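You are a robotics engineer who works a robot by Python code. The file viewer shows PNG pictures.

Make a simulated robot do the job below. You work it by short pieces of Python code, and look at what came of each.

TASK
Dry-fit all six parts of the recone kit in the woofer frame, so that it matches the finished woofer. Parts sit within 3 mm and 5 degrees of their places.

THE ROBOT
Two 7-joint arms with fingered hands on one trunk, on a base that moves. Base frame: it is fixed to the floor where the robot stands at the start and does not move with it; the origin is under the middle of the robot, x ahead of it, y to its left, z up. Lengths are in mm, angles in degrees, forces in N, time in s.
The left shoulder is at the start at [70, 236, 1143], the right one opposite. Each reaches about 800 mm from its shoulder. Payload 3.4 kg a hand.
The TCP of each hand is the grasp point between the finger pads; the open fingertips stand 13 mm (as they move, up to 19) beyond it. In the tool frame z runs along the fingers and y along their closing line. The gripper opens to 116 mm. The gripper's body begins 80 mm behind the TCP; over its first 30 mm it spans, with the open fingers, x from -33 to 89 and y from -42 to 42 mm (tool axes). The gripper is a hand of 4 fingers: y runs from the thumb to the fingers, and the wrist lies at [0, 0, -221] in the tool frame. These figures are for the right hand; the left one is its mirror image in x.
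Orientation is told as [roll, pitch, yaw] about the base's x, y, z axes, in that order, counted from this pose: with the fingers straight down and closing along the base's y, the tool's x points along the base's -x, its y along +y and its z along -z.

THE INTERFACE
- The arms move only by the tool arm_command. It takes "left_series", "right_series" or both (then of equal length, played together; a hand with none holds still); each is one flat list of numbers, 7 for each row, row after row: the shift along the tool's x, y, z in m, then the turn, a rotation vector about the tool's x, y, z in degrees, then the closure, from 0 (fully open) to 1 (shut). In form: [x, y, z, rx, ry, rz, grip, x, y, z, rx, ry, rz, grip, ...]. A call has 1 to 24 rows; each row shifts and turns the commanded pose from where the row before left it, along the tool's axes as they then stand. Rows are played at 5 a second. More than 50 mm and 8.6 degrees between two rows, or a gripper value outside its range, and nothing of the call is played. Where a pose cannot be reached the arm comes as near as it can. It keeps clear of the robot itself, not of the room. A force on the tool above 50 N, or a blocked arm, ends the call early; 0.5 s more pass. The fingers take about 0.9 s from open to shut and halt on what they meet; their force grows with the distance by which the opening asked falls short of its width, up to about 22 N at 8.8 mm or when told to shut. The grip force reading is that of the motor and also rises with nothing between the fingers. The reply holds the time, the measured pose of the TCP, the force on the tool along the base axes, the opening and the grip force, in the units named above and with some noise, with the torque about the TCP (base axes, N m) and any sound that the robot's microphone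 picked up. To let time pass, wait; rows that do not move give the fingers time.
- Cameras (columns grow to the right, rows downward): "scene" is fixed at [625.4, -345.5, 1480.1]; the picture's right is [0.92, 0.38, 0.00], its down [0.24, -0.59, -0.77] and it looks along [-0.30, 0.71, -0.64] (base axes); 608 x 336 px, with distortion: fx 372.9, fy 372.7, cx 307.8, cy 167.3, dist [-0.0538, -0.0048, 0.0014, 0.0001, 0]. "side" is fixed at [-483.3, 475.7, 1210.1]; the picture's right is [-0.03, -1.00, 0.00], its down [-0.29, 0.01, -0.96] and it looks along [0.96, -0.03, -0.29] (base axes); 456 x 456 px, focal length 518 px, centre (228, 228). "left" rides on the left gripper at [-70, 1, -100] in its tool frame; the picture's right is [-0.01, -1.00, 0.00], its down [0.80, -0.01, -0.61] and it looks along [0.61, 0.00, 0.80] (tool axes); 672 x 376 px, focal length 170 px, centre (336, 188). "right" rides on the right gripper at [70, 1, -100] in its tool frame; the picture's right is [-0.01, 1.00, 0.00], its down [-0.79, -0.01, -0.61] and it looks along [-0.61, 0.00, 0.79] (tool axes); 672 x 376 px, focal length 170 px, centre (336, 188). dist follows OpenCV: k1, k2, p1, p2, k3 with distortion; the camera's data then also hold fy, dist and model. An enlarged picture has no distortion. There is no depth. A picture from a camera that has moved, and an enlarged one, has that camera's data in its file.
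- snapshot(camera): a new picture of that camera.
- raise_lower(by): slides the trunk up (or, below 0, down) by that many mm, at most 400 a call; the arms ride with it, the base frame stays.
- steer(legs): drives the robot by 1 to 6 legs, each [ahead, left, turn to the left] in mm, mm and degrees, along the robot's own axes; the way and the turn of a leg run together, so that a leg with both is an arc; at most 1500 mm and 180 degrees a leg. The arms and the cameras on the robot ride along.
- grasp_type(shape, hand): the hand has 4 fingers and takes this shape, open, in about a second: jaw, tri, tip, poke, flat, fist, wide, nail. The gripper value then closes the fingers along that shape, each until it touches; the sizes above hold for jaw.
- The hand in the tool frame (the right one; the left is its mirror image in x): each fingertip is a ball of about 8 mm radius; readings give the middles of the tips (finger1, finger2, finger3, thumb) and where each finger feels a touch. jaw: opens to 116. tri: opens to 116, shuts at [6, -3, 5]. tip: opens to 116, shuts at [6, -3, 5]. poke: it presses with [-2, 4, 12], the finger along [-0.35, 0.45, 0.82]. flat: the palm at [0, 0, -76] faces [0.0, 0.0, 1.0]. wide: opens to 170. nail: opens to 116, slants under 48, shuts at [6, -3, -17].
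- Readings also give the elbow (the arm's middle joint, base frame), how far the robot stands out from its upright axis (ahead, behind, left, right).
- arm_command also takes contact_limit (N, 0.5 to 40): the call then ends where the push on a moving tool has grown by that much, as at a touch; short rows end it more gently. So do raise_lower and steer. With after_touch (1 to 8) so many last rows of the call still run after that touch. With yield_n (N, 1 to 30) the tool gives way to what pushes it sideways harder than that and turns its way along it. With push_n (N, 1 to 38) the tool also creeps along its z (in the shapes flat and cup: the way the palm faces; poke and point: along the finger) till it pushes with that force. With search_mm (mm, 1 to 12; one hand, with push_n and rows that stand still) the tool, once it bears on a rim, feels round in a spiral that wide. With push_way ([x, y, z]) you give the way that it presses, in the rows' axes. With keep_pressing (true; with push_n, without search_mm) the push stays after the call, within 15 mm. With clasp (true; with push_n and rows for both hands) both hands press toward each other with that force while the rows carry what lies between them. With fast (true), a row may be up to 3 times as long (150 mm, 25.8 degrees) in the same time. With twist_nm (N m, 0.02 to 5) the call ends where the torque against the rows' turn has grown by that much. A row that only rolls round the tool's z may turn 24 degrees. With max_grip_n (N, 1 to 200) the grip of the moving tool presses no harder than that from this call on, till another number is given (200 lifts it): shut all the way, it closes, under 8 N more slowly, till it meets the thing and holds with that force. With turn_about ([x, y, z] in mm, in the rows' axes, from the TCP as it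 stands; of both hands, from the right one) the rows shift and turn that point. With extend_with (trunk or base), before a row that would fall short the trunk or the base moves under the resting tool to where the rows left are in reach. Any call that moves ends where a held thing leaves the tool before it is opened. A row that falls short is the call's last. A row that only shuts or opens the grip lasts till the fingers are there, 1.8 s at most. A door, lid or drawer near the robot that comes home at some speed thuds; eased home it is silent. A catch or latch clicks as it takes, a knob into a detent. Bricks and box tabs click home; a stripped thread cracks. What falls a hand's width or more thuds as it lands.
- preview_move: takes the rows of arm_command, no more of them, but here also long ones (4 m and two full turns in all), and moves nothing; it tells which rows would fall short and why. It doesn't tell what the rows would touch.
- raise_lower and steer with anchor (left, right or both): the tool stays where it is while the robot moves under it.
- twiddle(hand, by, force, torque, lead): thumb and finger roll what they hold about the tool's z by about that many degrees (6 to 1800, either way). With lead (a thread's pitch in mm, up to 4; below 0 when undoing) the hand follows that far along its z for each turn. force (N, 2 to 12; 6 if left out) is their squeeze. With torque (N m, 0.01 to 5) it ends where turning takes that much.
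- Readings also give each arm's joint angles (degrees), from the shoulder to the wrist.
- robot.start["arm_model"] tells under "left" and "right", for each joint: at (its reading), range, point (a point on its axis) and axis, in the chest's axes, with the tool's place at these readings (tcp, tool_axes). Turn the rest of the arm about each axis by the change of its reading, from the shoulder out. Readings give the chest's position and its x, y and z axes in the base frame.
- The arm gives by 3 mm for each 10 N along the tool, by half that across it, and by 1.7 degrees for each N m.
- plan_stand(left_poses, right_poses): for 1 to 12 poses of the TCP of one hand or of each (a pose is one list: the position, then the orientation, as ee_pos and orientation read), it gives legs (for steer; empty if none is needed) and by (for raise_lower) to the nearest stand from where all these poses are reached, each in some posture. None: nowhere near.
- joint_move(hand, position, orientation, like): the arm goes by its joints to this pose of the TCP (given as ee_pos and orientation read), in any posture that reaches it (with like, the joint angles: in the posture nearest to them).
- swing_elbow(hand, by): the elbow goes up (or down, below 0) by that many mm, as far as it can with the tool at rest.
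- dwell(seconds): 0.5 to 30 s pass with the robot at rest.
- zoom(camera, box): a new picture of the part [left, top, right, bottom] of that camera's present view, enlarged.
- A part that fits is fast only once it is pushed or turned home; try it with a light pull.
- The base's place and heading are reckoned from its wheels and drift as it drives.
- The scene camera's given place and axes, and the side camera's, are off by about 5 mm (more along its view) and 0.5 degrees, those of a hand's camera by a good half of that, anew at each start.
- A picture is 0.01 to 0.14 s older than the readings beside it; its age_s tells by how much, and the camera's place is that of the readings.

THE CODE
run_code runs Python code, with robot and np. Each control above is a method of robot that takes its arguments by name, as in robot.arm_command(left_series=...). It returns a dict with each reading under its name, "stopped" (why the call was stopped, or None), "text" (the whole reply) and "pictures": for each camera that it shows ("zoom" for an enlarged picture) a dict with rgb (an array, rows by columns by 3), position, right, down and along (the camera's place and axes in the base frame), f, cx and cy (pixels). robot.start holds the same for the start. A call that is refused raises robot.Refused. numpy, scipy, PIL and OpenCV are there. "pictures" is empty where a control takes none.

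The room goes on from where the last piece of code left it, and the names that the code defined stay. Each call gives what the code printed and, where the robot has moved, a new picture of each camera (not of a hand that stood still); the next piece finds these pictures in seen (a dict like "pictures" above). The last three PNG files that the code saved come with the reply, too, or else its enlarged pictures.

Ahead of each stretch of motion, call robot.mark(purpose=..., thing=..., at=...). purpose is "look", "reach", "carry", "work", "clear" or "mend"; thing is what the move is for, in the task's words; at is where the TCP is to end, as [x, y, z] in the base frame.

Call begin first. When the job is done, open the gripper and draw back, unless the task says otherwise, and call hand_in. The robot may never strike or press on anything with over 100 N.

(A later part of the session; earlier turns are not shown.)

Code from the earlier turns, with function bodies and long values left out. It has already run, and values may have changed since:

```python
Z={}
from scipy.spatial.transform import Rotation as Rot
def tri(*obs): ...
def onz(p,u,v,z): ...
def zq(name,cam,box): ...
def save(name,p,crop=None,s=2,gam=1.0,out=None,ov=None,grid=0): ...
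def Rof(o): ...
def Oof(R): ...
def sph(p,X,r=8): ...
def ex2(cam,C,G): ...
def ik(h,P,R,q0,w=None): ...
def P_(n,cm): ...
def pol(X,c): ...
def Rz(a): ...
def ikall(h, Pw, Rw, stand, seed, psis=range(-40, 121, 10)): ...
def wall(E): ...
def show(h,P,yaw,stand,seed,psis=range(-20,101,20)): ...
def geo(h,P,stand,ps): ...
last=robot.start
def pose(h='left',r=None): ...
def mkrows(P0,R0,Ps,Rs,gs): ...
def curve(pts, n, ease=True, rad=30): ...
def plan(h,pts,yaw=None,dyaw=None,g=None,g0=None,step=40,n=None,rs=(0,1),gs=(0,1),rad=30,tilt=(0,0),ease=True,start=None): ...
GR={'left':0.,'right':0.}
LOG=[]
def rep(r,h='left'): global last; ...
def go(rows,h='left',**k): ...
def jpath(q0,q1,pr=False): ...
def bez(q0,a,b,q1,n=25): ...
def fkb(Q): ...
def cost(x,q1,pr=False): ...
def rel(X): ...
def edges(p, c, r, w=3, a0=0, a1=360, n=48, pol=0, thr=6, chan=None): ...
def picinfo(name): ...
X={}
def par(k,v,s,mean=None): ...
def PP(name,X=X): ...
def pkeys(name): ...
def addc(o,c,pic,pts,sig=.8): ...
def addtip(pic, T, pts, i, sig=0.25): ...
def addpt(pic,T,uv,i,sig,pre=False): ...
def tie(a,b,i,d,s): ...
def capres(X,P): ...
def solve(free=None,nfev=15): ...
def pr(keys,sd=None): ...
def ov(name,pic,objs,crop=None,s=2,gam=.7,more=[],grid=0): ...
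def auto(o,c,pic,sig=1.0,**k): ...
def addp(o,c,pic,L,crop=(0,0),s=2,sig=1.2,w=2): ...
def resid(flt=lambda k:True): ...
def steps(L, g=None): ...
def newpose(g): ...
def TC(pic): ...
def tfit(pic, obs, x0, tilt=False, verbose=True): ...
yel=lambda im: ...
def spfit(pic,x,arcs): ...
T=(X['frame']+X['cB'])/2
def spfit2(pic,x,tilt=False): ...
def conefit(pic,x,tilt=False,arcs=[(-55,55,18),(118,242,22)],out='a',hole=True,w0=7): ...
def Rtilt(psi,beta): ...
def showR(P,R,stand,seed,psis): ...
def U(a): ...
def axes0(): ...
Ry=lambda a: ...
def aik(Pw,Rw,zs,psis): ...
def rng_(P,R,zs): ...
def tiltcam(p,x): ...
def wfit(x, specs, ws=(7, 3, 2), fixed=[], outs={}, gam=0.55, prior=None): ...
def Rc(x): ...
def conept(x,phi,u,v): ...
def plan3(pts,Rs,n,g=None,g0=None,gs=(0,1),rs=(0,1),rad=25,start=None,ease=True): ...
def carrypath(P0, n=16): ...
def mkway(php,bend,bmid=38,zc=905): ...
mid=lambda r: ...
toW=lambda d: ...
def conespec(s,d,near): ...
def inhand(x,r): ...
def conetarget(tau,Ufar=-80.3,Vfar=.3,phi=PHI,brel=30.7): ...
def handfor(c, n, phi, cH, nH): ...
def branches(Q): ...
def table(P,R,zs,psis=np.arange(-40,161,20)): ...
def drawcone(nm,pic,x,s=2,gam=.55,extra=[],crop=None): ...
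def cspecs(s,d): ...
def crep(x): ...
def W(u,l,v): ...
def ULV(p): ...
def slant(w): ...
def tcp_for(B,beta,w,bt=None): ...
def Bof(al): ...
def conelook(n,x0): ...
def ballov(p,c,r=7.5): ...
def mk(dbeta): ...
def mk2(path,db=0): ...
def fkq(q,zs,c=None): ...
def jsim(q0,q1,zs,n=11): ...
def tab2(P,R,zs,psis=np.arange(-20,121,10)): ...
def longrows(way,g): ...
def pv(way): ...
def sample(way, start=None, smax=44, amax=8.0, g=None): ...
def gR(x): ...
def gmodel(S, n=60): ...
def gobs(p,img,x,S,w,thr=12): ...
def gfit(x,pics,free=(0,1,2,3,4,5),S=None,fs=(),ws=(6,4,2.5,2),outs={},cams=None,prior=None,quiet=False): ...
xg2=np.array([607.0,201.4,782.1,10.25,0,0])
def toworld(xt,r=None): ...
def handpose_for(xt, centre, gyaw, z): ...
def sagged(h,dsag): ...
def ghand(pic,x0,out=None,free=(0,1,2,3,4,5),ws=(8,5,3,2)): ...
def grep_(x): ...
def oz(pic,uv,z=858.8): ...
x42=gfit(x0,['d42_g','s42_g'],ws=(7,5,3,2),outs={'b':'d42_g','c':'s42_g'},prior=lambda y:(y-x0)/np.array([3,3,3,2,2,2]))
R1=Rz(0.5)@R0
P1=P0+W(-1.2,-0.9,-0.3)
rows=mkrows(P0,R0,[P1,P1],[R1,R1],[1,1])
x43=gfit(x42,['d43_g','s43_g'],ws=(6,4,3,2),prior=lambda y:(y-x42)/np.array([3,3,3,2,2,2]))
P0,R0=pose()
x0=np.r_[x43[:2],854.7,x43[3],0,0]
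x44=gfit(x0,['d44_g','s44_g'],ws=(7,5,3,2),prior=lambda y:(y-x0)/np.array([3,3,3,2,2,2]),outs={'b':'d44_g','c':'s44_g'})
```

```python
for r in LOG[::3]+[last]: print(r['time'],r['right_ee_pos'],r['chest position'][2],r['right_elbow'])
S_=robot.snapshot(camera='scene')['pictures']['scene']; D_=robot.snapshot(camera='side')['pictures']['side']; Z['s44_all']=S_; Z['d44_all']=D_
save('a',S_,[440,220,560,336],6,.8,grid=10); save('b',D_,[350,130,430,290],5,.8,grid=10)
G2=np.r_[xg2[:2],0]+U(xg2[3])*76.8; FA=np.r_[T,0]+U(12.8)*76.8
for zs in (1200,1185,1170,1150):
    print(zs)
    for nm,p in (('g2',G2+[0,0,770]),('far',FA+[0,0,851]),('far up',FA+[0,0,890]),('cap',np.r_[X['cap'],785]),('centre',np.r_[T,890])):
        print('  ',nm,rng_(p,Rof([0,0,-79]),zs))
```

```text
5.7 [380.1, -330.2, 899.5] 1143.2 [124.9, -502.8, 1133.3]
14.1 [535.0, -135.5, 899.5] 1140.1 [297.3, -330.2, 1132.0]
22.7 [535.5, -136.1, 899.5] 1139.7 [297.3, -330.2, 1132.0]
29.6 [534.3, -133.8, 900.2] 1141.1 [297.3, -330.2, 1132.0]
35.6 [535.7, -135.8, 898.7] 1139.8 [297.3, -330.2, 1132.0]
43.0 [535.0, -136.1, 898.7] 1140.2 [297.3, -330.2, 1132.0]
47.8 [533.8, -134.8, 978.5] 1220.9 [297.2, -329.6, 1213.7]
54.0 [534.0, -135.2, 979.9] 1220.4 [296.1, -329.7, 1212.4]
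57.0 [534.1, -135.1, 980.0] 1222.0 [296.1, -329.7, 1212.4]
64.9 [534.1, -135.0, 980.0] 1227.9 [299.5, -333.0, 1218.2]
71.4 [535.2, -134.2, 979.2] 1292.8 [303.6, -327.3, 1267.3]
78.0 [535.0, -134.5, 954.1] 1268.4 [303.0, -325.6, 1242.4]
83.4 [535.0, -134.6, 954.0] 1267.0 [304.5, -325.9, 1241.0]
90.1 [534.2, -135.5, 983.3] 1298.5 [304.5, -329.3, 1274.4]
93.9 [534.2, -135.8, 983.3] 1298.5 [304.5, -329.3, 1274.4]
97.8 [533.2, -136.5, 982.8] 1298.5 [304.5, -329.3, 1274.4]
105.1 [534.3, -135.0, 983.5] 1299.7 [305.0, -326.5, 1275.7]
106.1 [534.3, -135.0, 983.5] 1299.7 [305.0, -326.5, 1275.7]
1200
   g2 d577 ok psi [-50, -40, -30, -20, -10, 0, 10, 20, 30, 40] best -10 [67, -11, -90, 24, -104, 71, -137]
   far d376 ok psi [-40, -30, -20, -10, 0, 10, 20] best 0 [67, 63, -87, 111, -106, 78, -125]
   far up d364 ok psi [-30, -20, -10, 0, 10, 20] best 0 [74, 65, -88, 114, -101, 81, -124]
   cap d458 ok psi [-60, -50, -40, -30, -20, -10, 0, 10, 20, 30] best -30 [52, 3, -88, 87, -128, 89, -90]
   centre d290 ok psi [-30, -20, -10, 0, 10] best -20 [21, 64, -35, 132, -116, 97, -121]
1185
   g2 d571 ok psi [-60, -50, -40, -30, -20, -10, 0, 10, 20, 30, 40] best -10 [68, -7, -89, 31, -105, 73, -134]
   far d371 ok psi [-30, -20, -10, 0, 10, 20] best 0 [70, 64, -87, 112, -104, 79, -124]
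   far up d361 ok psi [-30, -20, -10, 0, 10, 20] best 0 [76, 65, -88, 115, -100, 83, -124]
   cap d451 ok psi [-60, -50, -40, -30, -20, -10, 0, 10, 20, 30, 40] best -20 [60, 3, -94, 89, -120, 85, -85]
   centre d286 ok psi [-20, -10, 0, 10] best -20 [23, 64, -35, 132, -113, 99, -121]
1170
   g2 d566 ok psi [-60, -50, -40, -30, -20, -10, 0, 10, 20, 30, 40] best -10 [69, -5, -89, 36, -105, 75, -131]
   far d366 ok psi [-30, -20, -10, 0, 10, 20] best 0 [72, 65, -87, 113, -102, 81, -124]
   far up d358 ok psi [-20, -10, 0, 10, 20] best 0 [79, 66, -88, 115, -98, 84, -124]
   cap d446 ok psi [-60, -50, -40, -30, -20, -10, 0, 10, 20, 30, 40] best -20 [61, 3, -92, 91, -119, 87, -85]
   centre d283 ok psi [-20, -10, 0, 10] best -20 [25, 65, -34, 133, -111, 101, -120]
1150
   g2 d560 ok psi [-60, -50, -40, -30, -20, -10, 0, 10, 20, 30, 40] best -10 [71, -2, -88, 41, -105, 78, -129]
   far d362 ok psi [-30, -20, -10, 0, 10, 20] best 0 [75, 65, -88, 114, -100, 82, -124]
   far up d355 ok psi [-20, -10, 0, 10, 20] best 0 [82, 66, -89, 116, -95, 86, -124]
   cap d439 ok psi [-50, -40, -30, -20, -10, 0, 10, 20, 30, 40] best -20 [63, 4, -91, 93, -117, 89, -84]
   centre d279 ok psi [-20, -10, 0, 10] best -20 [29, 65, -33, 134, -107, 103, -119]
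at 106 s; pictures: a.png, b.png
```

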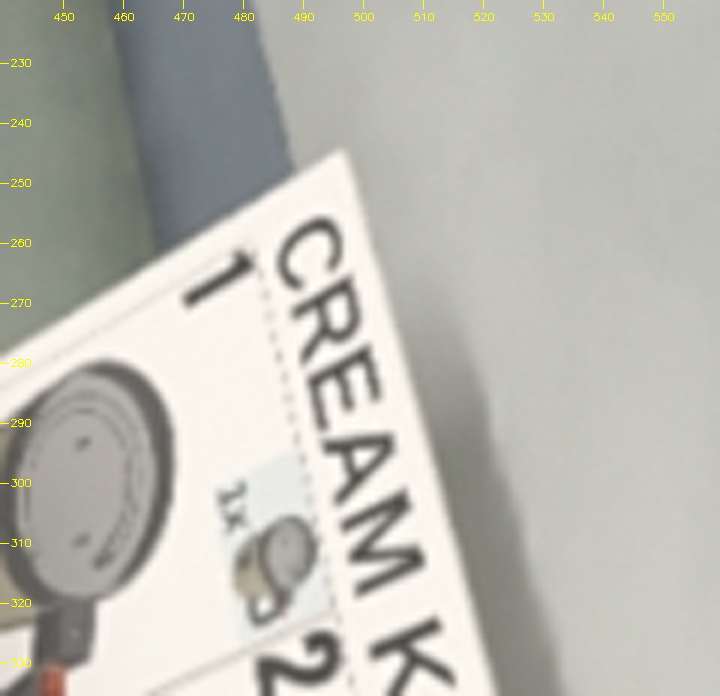

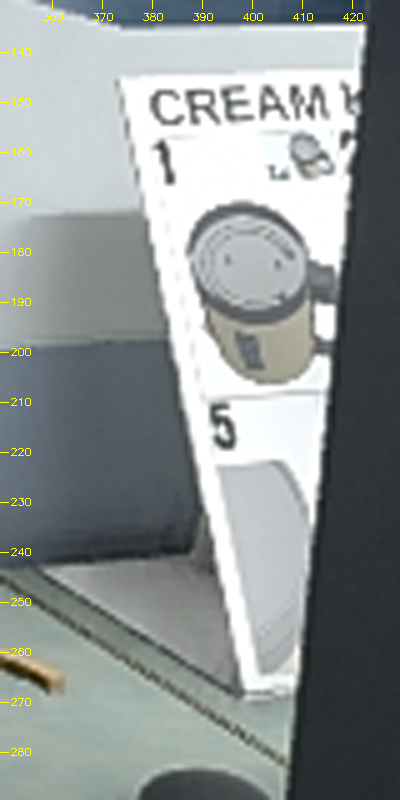

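```python
top,e=tri((PP('s44_all'),497.3,244.8),(PP('d44_all'),373.8,145.2)); bot=onz(PP('d44_all'),399,269.5,781); print(top,e,bot)
for f in (0.25,.35,.5,.7):
    q=bot+(top-bot)*f; print(q.round(0),'along U from G2:',round((q-G2)@U(100.25)),'along L',round((q-G2)@U(10.25)))
P0,R0=pose()
w=[(P0+[2,-1,32],[0,0,-78.4]),([530,320,920],[0,0,-79]),(G2+[-5,4,918],[0,0,-79.75])]
rows,Kk=sample(w,g=0.84); print(len(Kk)); print(Kk[:,[0,1,2,5]].round(0).tolist())
print(robot.preview_move(left_series=rows)['text'][:300])
```

```text
[ 756.53   76.66 1045.74] [0.9, 0.9] [615.2   41.81 781.  ]
[651.  51. 847.] along U from G2: -156 along L -61
[665.  54. 874.] along U from G2: -155 along L -46
[686.  59. 913.] along U from G2: -154 along L -24
[714.  66. 966.] along U from G2: -152 along L 5
10
[[379.0, 422.0, 872.0, -78.0], [412.0, 400.0, 890.0, -79.0], [446.0, 377.0, 900.0, -79.0], [482.0, 353.0, 908.0, -79.0], [517.0, 329.0, 914.0, -79.0], [553.0, 304.0, 917.0, -79.0], [588.0, 280.0, 919.0, -79.0], [624.0, 256.0, 919.0, -79.0], [660.0, 231.0, 918.0, -80.0], [678.0, 219.0, 918.0, -80.0]]
every row is in reach
left fingertips at the last pose, as now bent (base frame): [[697.0, 204.0, 937.0], [690.0, 241.0, 937.0], [659.0, 235.0, 937.0], [665.0, 198.0, 937.0]]
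at 106 s; pictures: scene, side
```

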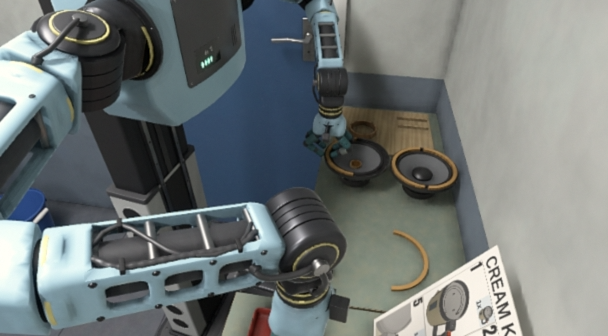

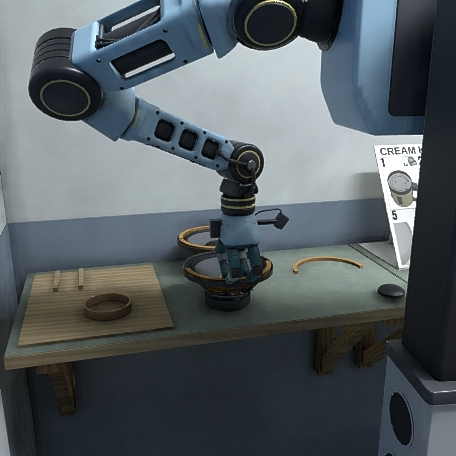

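```python
w=[(P0+[1,0,34],[0,0,-78.4]),([530,320,920],[0,0,-79]),(G2+[-1,0,920],[0,0,-79.75])]
rows,Kk=sample(w,g=0.84); print(Kk[:3].round(0))
robot.mark(purpose='reach',thing='second gasket half',at=[float(v) for v in G2+[0,0,771]])
r45=go(rows)
zq('d45_f','side',[165,215,285,335]); zq('s45_f','scene',[320,134,396,202])
r46=rep(robot.raise_lower(by=-122))
zq('l46_g','left',[240,0,560,280]); newpose('l46')
xb=gfit(xg2,['l46_g'],free=(0,1,3),ws=(9,6,4,2.5),outs={'a':'l46_g'}); xb2=gfit(np.r_[xg2[:2],780.5,xg2[3:]],['l46_g'],free=(0,1,2,3),ws=(9,6,4,2.5))
save('b',Z['d45_f'],None,2,.7); save('c',Z['s45_f'],None,2,.7)
```

```text
[[377. 423. 871.  -0.   0. -78.]
 [406. 404. 889.  -0.   0. -79.]
 [438. 383. 899.  -0.   0. -79.]]
t 109.0 stopped None | pos [681.8, 215.0, 919.3] [0.0, 0.0, -79.6] F [0.2, 0.2, -0.5] T [-0.02, -0.02, 0.01] w 19.0 gf 0.1
   tips [[-19.1, 17.4, -17.0], [18.5, 16.5, -17.8], [19.5, -16.2, -16.5], [-19.2, -17.9, -18.4]] q [67.7, -1.4, -79.9, 44.2, -113.2, 80.9, -128.9] elbow [435.3, 388.2, 1199.7] wall 480 chest [133.0, 162.3, 1297.9]
    ["left joints allow a turn about the tool's z of: [40.0, -310.0]"]
t 111.1 stopped None | pos [682.2, 214.6, 797.5] [0.1, -0.1, -79.6] F [1.2, 1.0, 0.0] T [-0.02, 0.04, -0.03] w 19.0 gf 0.0
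   tips [[-19.1, 17.4, -17.0], [18.5, 16.5, -17.8], [19.5, -16.2, -16.5], [-19.2, -17.9, -18.4]] q [67.5, -1.3, -79.8, 44.4, -113.5, 80.8, -128.9] elbow [434.9, 392.6, 1079.6] wall 476 chest [132.5, 160.4, 1178.2]
gasket [608.03, 201.39, 782.1, 11.11, 0.0, 0.0] {} [('l46_g', 103, 0.69)]
gasket [608.05, 201.42, 781.81, 10.96, 0.0, 0.0] {} [('l46_g', 103, 0.73)]
at 111 s; pictures: scene, right, left, side, a.png, b.png, c.png
```

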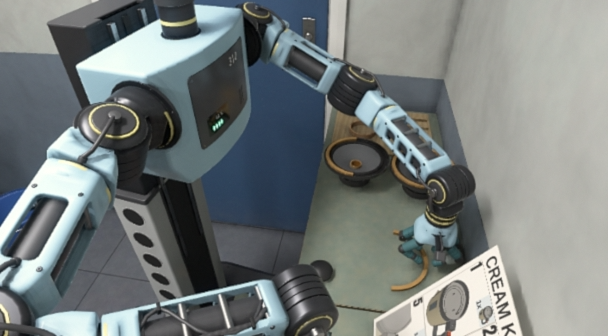

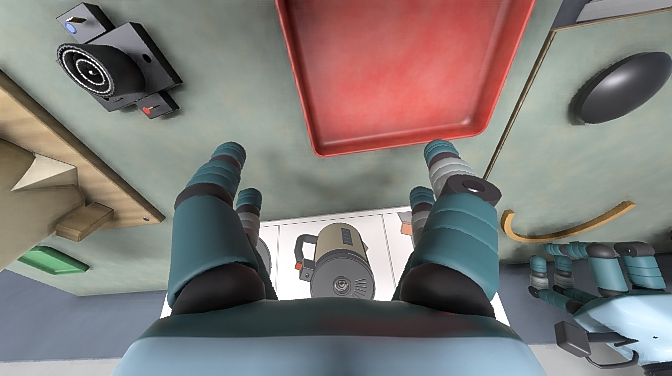

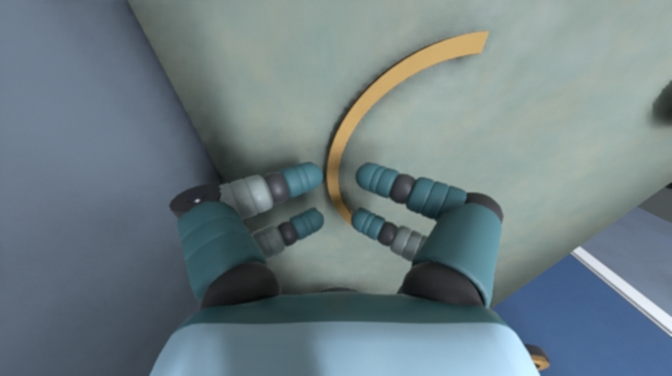

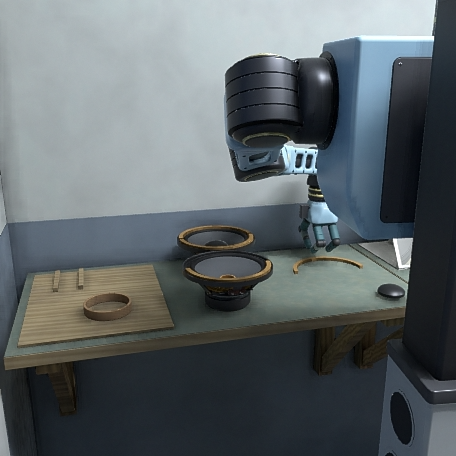

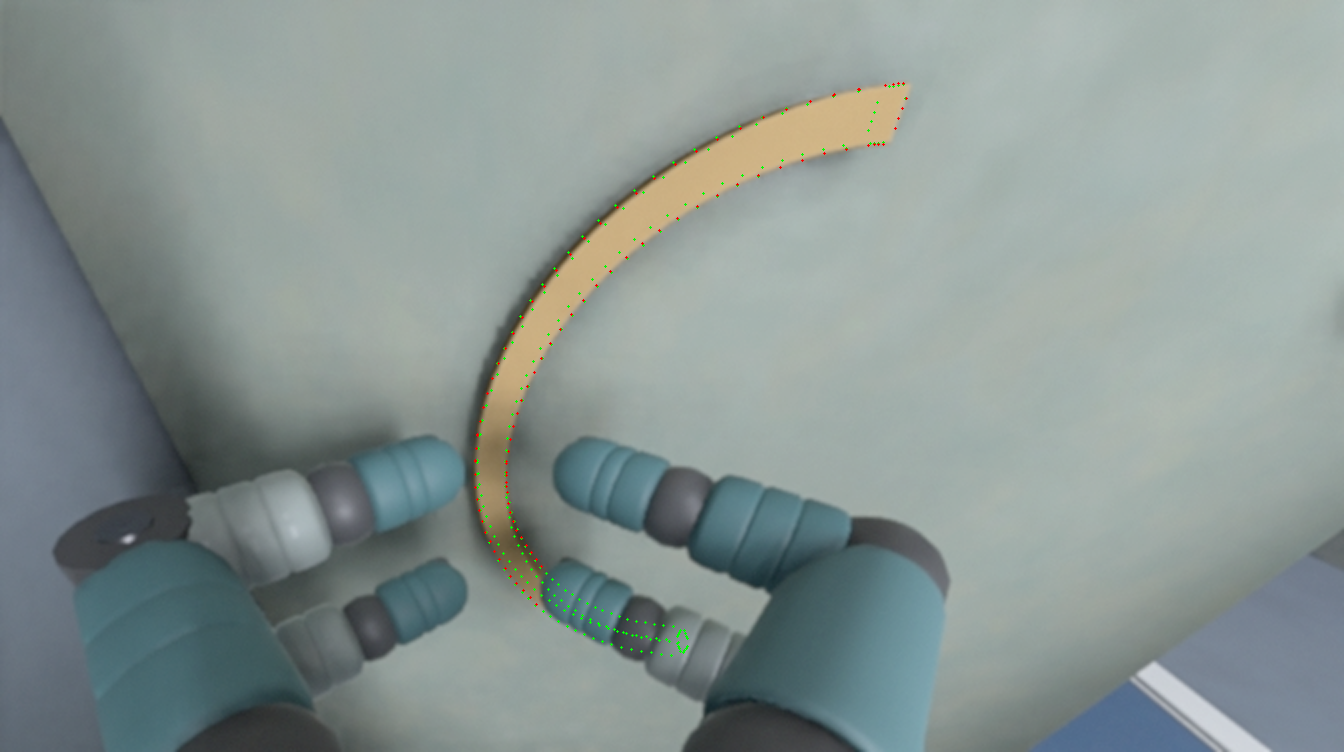

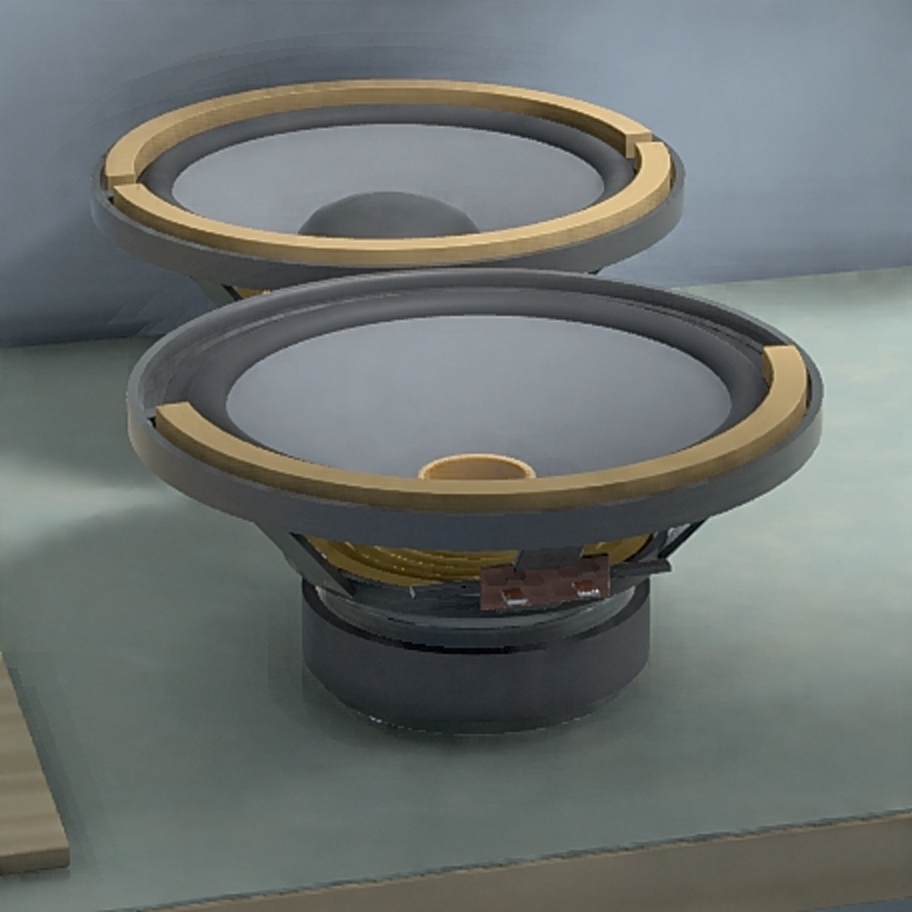

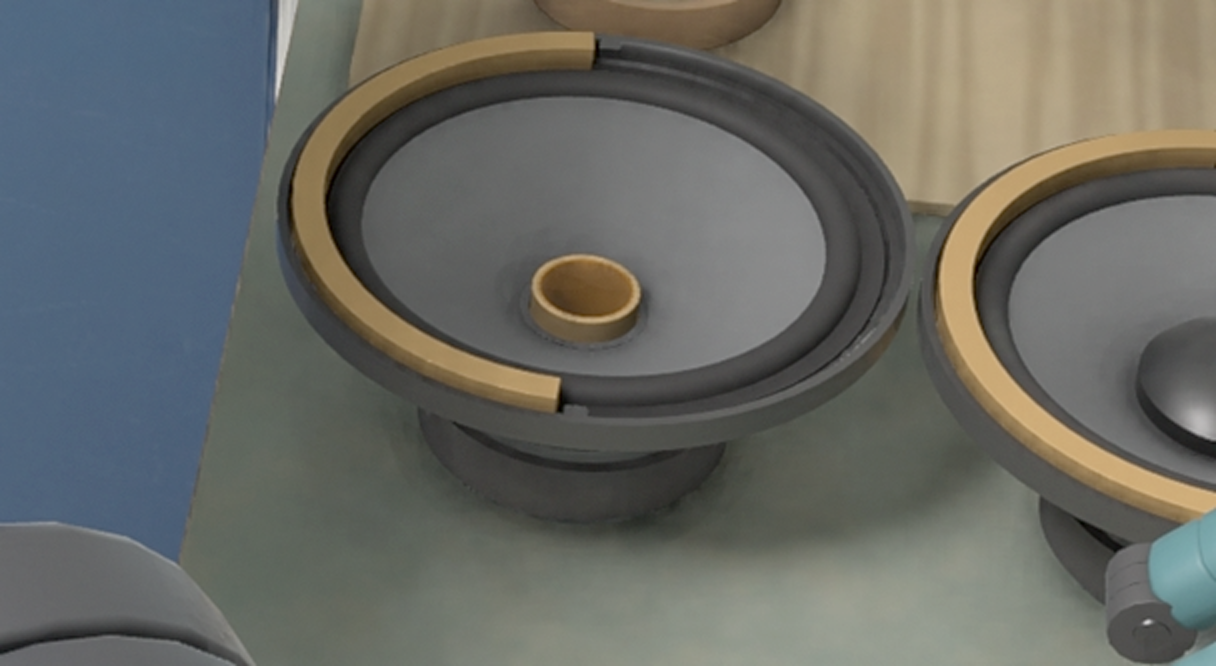

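```python
P0,R0=pose()
tgt=np.r_[xb[:2],0]+U(10.4)*76.8; d=tgt-P0; d[2]=0; print(d)
r47=go(steps([list(d*.8+[0,0,-8]),list(d*.2+[0,0,-9]),[0,0,-4.5]]))
r48=go(steps([[0,0,-2]]*5),contact_limit=2.5)
zq('l48_g','left',[240,0,620,280]); newpose('l48')
h48=ghand('l48_g',[0,76.8,10,-90,0,0],'a')
```

```text
[1.37 0.65 0.  ]
t 112.7 stopped None | pos [682.7, 215.3, 775.2] [0.1, -0.1, -79.6] F [-0.3, 0.5, -0.2] T [-0.02, -0.02, 0.01] w 19.0 gf 0.0
   tips [[-19.1, 17.4, -17.0], [18.5, 16.5, -17.8], [19.5, -16.2, -16.5], [-19.2, -17.9, -18.4]] q [66.0, -3.8, -80.5, 38.7, -113.7, 77.7, -131.4] elbow [430.4, 379.1, 1070.6] wall 488 chest [132.7, 160.4, 1178.2]
    ["left joints allow a turn about the tool's z of: [40.0, -310.0]"]
t 114.2 stopped stopped in row 5 (left hand): the force on the tool changed by as much as was asked; the commanded pose now lies on the row's line, as far along as the tool got | pos [684.0, 214.7, 771.2] [0.1, -0.1, -79.6] F [-0.1, 0.4, -0.3] T [-0.04, 0.02, -0.02] w 18.3 gf 0.1
   tips [[-19.3, 17.2, -18.0], [18.5, 16.5, -17.8], [19.5, -16.2, -16.5], [-18.9, -16.8, -16.7]] q [65.8, -4.6, -80.6, 37.1, -113.7, 77.1, -132.1] elbow [434.2, 374.3, 1071.4] wall 493 chest [132.5, 160.4, 1178.2]
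    ['left_touch: [-, -, -, [-14.4, -15.6, -7.7]]', "left joints allow a turn about the tool's z of: [40.0, -310.0]", "stopped in row 5 (left hand): the force on the tool changed by as much as was asked; the commanded pose now lies on the row's line, as far along as the tool got"]
gasket [0.43, 76.51, 8.13, -91.0, -0.76, -0.4] {} [('l48_g', 110, 0.58)]
at 114 s; pictures: scene, left, side, a.png
```

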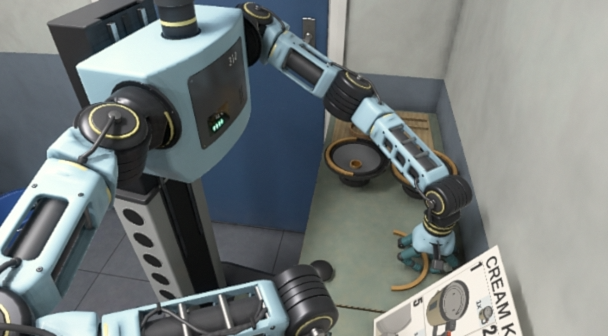

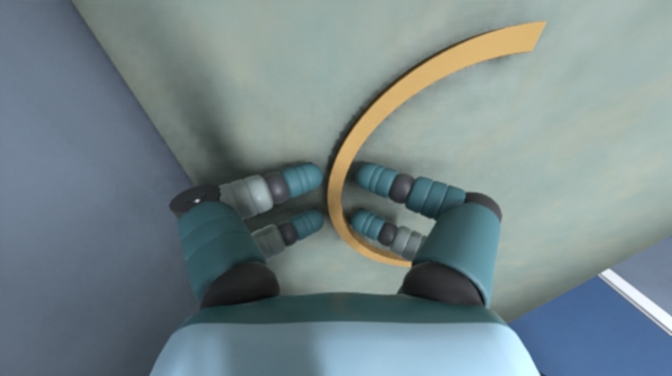

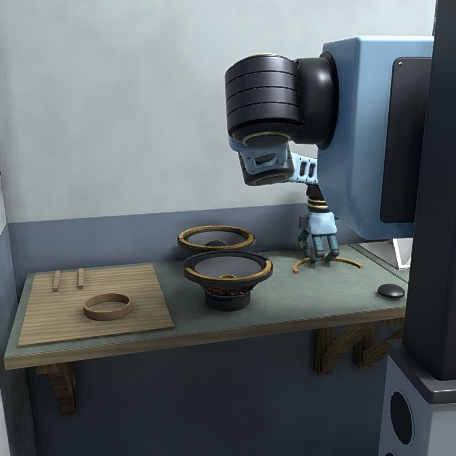

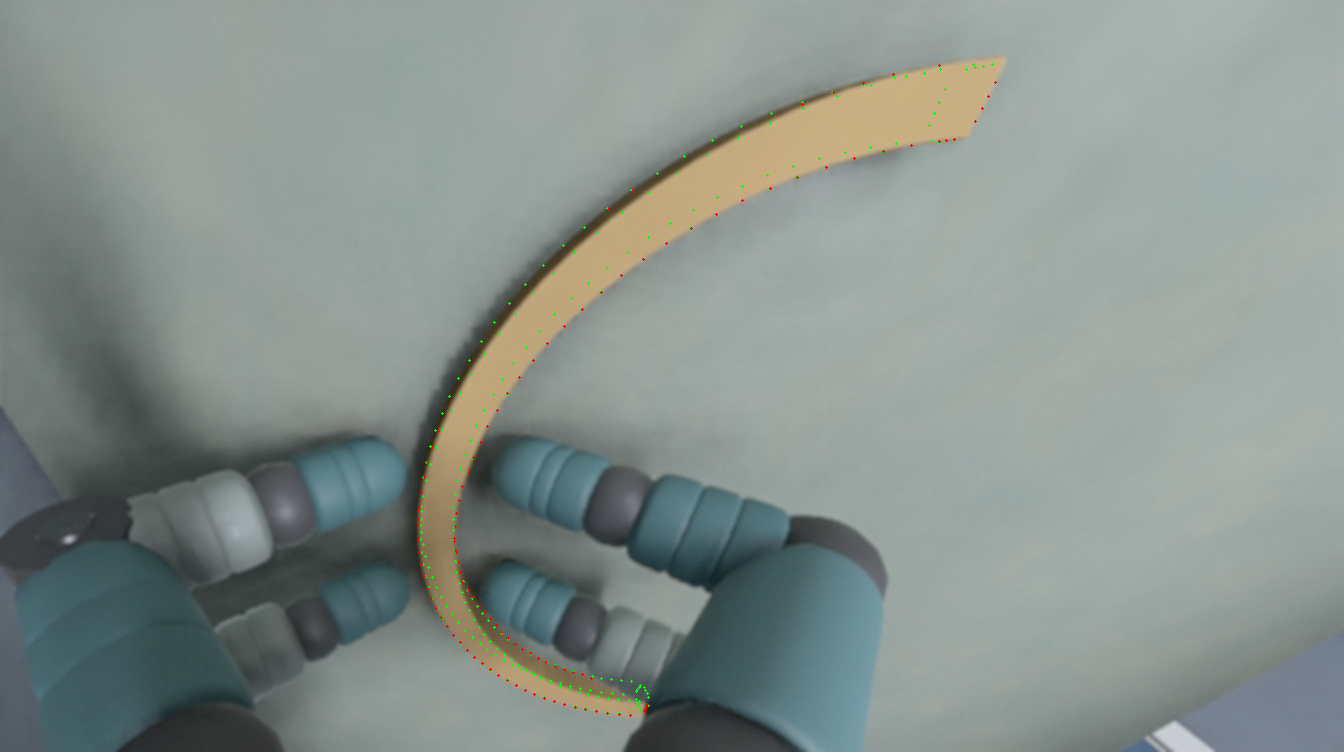

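```python
g0=GR['left']
r49=go([0,0,0,0,0,0,g0]+[0,0,0,0,0,0,1.0]*2,push_n=3,max_grip_n=4)
zq('l49_g','left',[240,0,620,280]); newpose('l49'); h49=ghand('l49_g',h48+[0,0,1,0,0,0])
robot.mark(purpose='carry',thing='second gasket half',at=[float(v) for v in FA+[0,0,853]])
r50=go(steps([[0,0,8],[0,0,8]]))
zq('l50_g','left',[240,0,620,280]); newpose('l50'); h50=ghand('l50_g',h49+[0,0,-2,0,-1.5,0],'a'); print(toworld(h49,r49),toworld(h50))
zq('d50_g','side',[285,230,375,320]); save('b',Z['d50_g'],None,2,.7)
```

```text
t 115.7 stopped None | pos [683.3, 216.2, 770.8] [0.1, -0.1, -79.6] F [0.4, 0.3, 1.3] T [-0.02, 0.0, 0.01] w 5.7 gf 3.5
   tips [[-18.7, 10.6, -18.4], [19.2, 9.7, -18.3], [18.8, -9.5, -18.4], [-18.3, -9.9, -18.5]] q [65.8, -4.7, -80.7, 36.8, -113.7, 77.0, -132.2] elbow [431.3, 372.7, 1072.4] wall 494 chest [132.5, 160.4, 1178.2]
    ['left_mean force: [-0.62, -0.05, 1.84]', 'left_touch: [[-16.3, 5.2, -17.1], [16.9, 4.4, -16.5], [20.0, -4.0, -16.5], [-19.5, -4.1, -15.5]]', "left joints allow a turn about the tool's z of: [40.0, -310.0]"]
gasket [-0.43, 76.88, 11.28, -89.23, 1.01, -0.03] {} [('l49_g', 93, 0.66)]
t 116.7 stopped None | pos [683.9, 213.9, 785.6] [0.1, -0.1, -79.6] F [-0.4, 0.4, -0.7] T [0.02, -0.02, -0.03] w 5.8 gf 4.3
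   tips [[-18.7, 10.6, -18.4], [18.5, 11.4, -18.4], [18.8, -9.5, -18.4], [-18.3, -9.9, -18.5]] q [66.9, -2.8, -80.5, 41.2, -113.4, 79.1, -130.2] elbow [431.3, 380.3, 1074.3] wall 487 chest [132.8, 160.3, 1178.2]
    ['left_touch: [[-17.2, 4.6, -16.4], [17.4, 3.5, -17.1], [20.1, -3.9, -16.2], [-19.3, -4.3, -17.0]]', "left joints allow a turn about the tool's z of: [40.0, -310.0]"]
gasket [-0.49, 76.86, 10.91, -89.06, 0.83, -0.24] {} [('l50_g', 104, 0.6)]
[607.74 201.91 781.95  11.17  -0.23   0.88] [608.37 199.56 796.38  11.34   0.01   0.75]
at 117 s; pictures: scene, left, side, a.png, b.png
```

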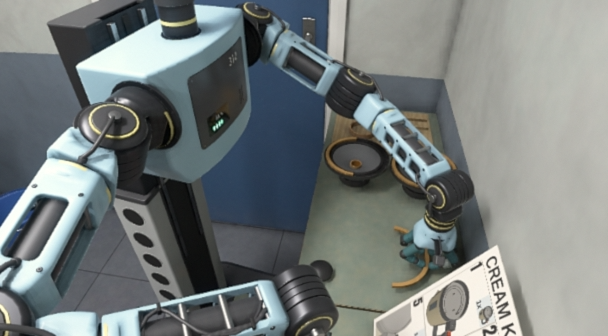

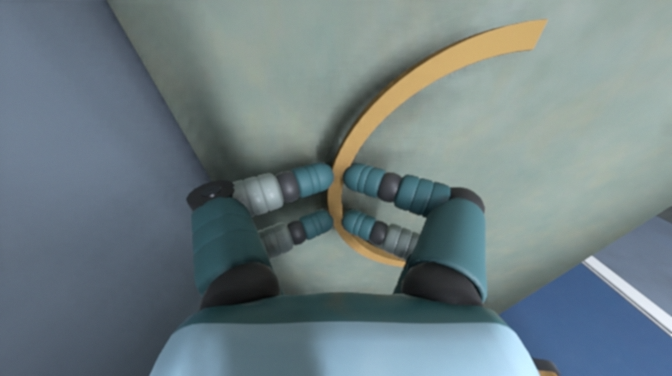

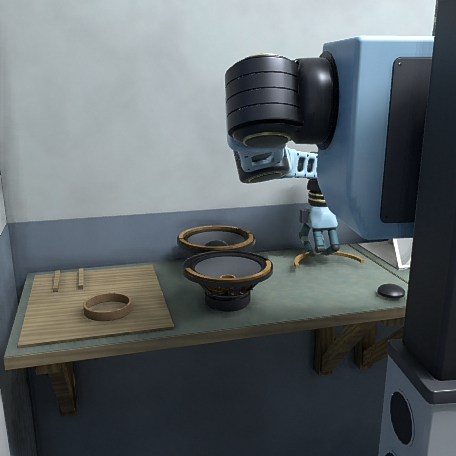

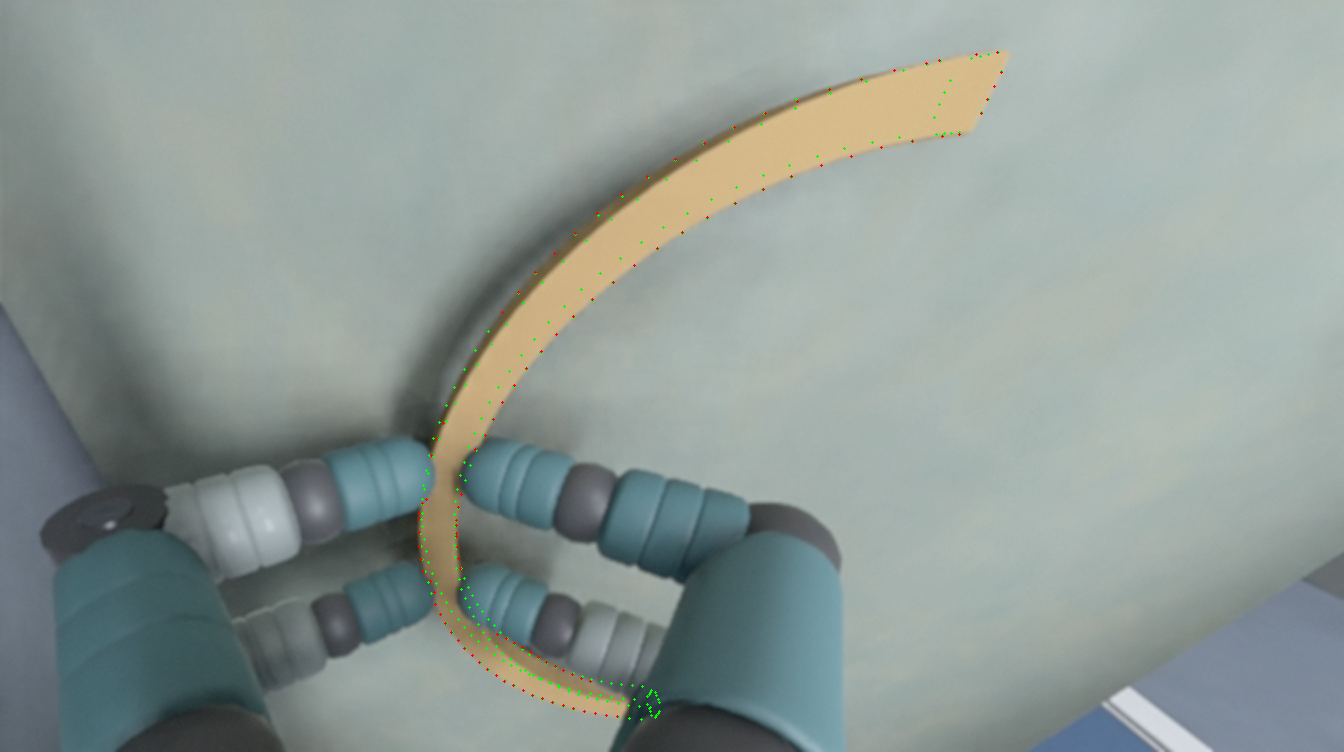

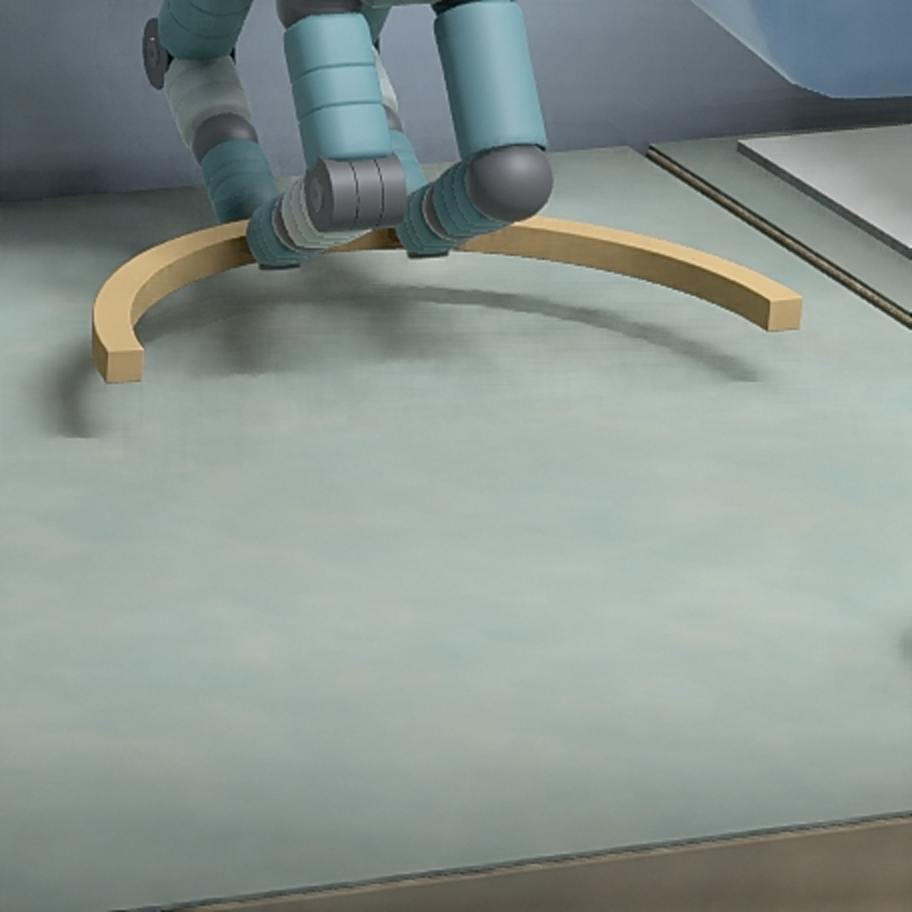

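```python
Pn,yawn=handpose_for(h50,T+U(13)[:2]*0.3,12.8,869); yawn=(yawn+180)%360-180
Rn=Rof([0,0,yawn]); Rt=Rot.from_rotvec(U(103)*np.radians(3.5)).as_matrix()
if (Rt@U(13))[2]<0: Rt=Rt.T
Rn=Rt@Rn; piv=Pn+[0,0,17]; Pn=piv+Rt@(Pn-piv); On=list(Oof(Rn)); print(Pn,On)
grep_(toworld(h50,{'left_ee_pos':Pn,'left_orientation':On}))
P0,R0=pose()
w=[(P0+[-14,12,85],[0,0,-79.3]),([590,350,897],[On[0]*.6,On[1]*.6,-78.5]),(Pn+[6,-12,22],On),(Pn,On)]
rows,Kk=sample(w,smax=40); print(len(Kk)); print(Kk[:,:3].round(0).tolist())
t=robot.preview_move(left_series=rows)['text']; print(t[:200])
if t.startswith('every'):
    r51=go(rows)
    zq('l51_g','left',[240,0,620,280]); newpose('l51'); zq('d51_g','side',[165,205,285,325]); zq('s51_g','scene',[320,122,415,195])
    h51=ghand('l51_g',h50+[0,0,-1.5,0,-1,0],'a'); xw=toworld(h51); grep_(xw)
    x51=gfit(xw,['d51_g','s51_g'],ws=(7,5,3,2),outs={'b':'d51_g','c':'s51_g'},prior=lambda y:(y-xw)/np.array([3,3,3,2,2,2])); grep_(x51)
```

```text
[529.37 456.7  869.03] [np.float64(3.499308457925587), np.float64(0.0696156846852198), np.float64(-78.13828181986665)]
end- ULV [-78.9   5.5  20.9] r 79.1 | mid ULV [-0.3 79.8 24.7] r 79.8 | end+ ULV [78.9  6.  21.6] r 79.1 | centre [-0.   0.8 21. ] yaw 12.8
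10
[[681.0, 217.0, 805.0], [673.0, 224.0, 843.0], [656.0, 248.0, 869.0], [636.0, 279.0, 882.0], [615.0, 312.0, 888.0], [594.0, 345.0, 893.0], [574.0, 379.0, 895.0], [554.0, 413.0, 893.0], [535.0, 446.0, 884.0], [529.0, 457.0, 869.0]]
every row is in reach
left fingertips at the last pose, as now bent (base frame): [[541.0, 442.0, 888.0], [535.0, 479.0, 888.0], [514.0, 475.0, 886.0], [522.0, 437.0, 886.0]]
t 119.9 stopped None | pos [529.0, 458.7, 867.1] [3.7, -0.1, -78.4] F [-0.4, -0.7, -0.4] T [0.02, 0.0, -0.03] w 5.8 gf 3.7
   tips [[-18.7, 10.6, -18.4], [18.9, 10.1, -17.7], [18.8, -9.5, -18.4], [-18.3, -9.9, -18.5]] q [59.6, 66.0, -72.6, 117.5, -108.7, 84.0, -122.8] elbow [282.7, 652.7, 1118.6] wall 188 chest [132.3, 162.9, 1180.0]
    ['left_touch: [[-16.1, 5.1, -17.4], [16.9, 4.1, -16.6], [20.0, -4.4, -17.1], [-18.5, -3.7, -16.1]]', "left joints allow a turn about the tool's z of: [50.0, -300.0]"]
gasket [-0.69, 76.43, 8.82, -88.85, -0.95, -0.03] {} [('l51_g', 82, 0.9)]
end- ULV [-76.7   6.   17.4] r 77.0 | mid ULV [ 1.9 80.2 23.2] r 80.3 | end+ ULV [81.1  6.7 16.9] r 81.3 | centre [ 2.2  1.4 16.8] yaw 12.8
gasket [453.75, 443.3, 869.91, 11.5, 1.55, -5.23] {} [('d51_g', 99, 0.45), ('s51_g', 73, 0.6)]
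end- ULV [-76.1   4.4  15.5] r 76.2 | mid ULV [ 0.8 80.2 23.2] r 80.2 | end+ ULV [81.6  8.5 16.8] r 82.1 | centre [ 2.9  1.5 15.7] yaw 11.5
at 120 s; pictures: scene, left, side, a.png, b.png, c.png
```

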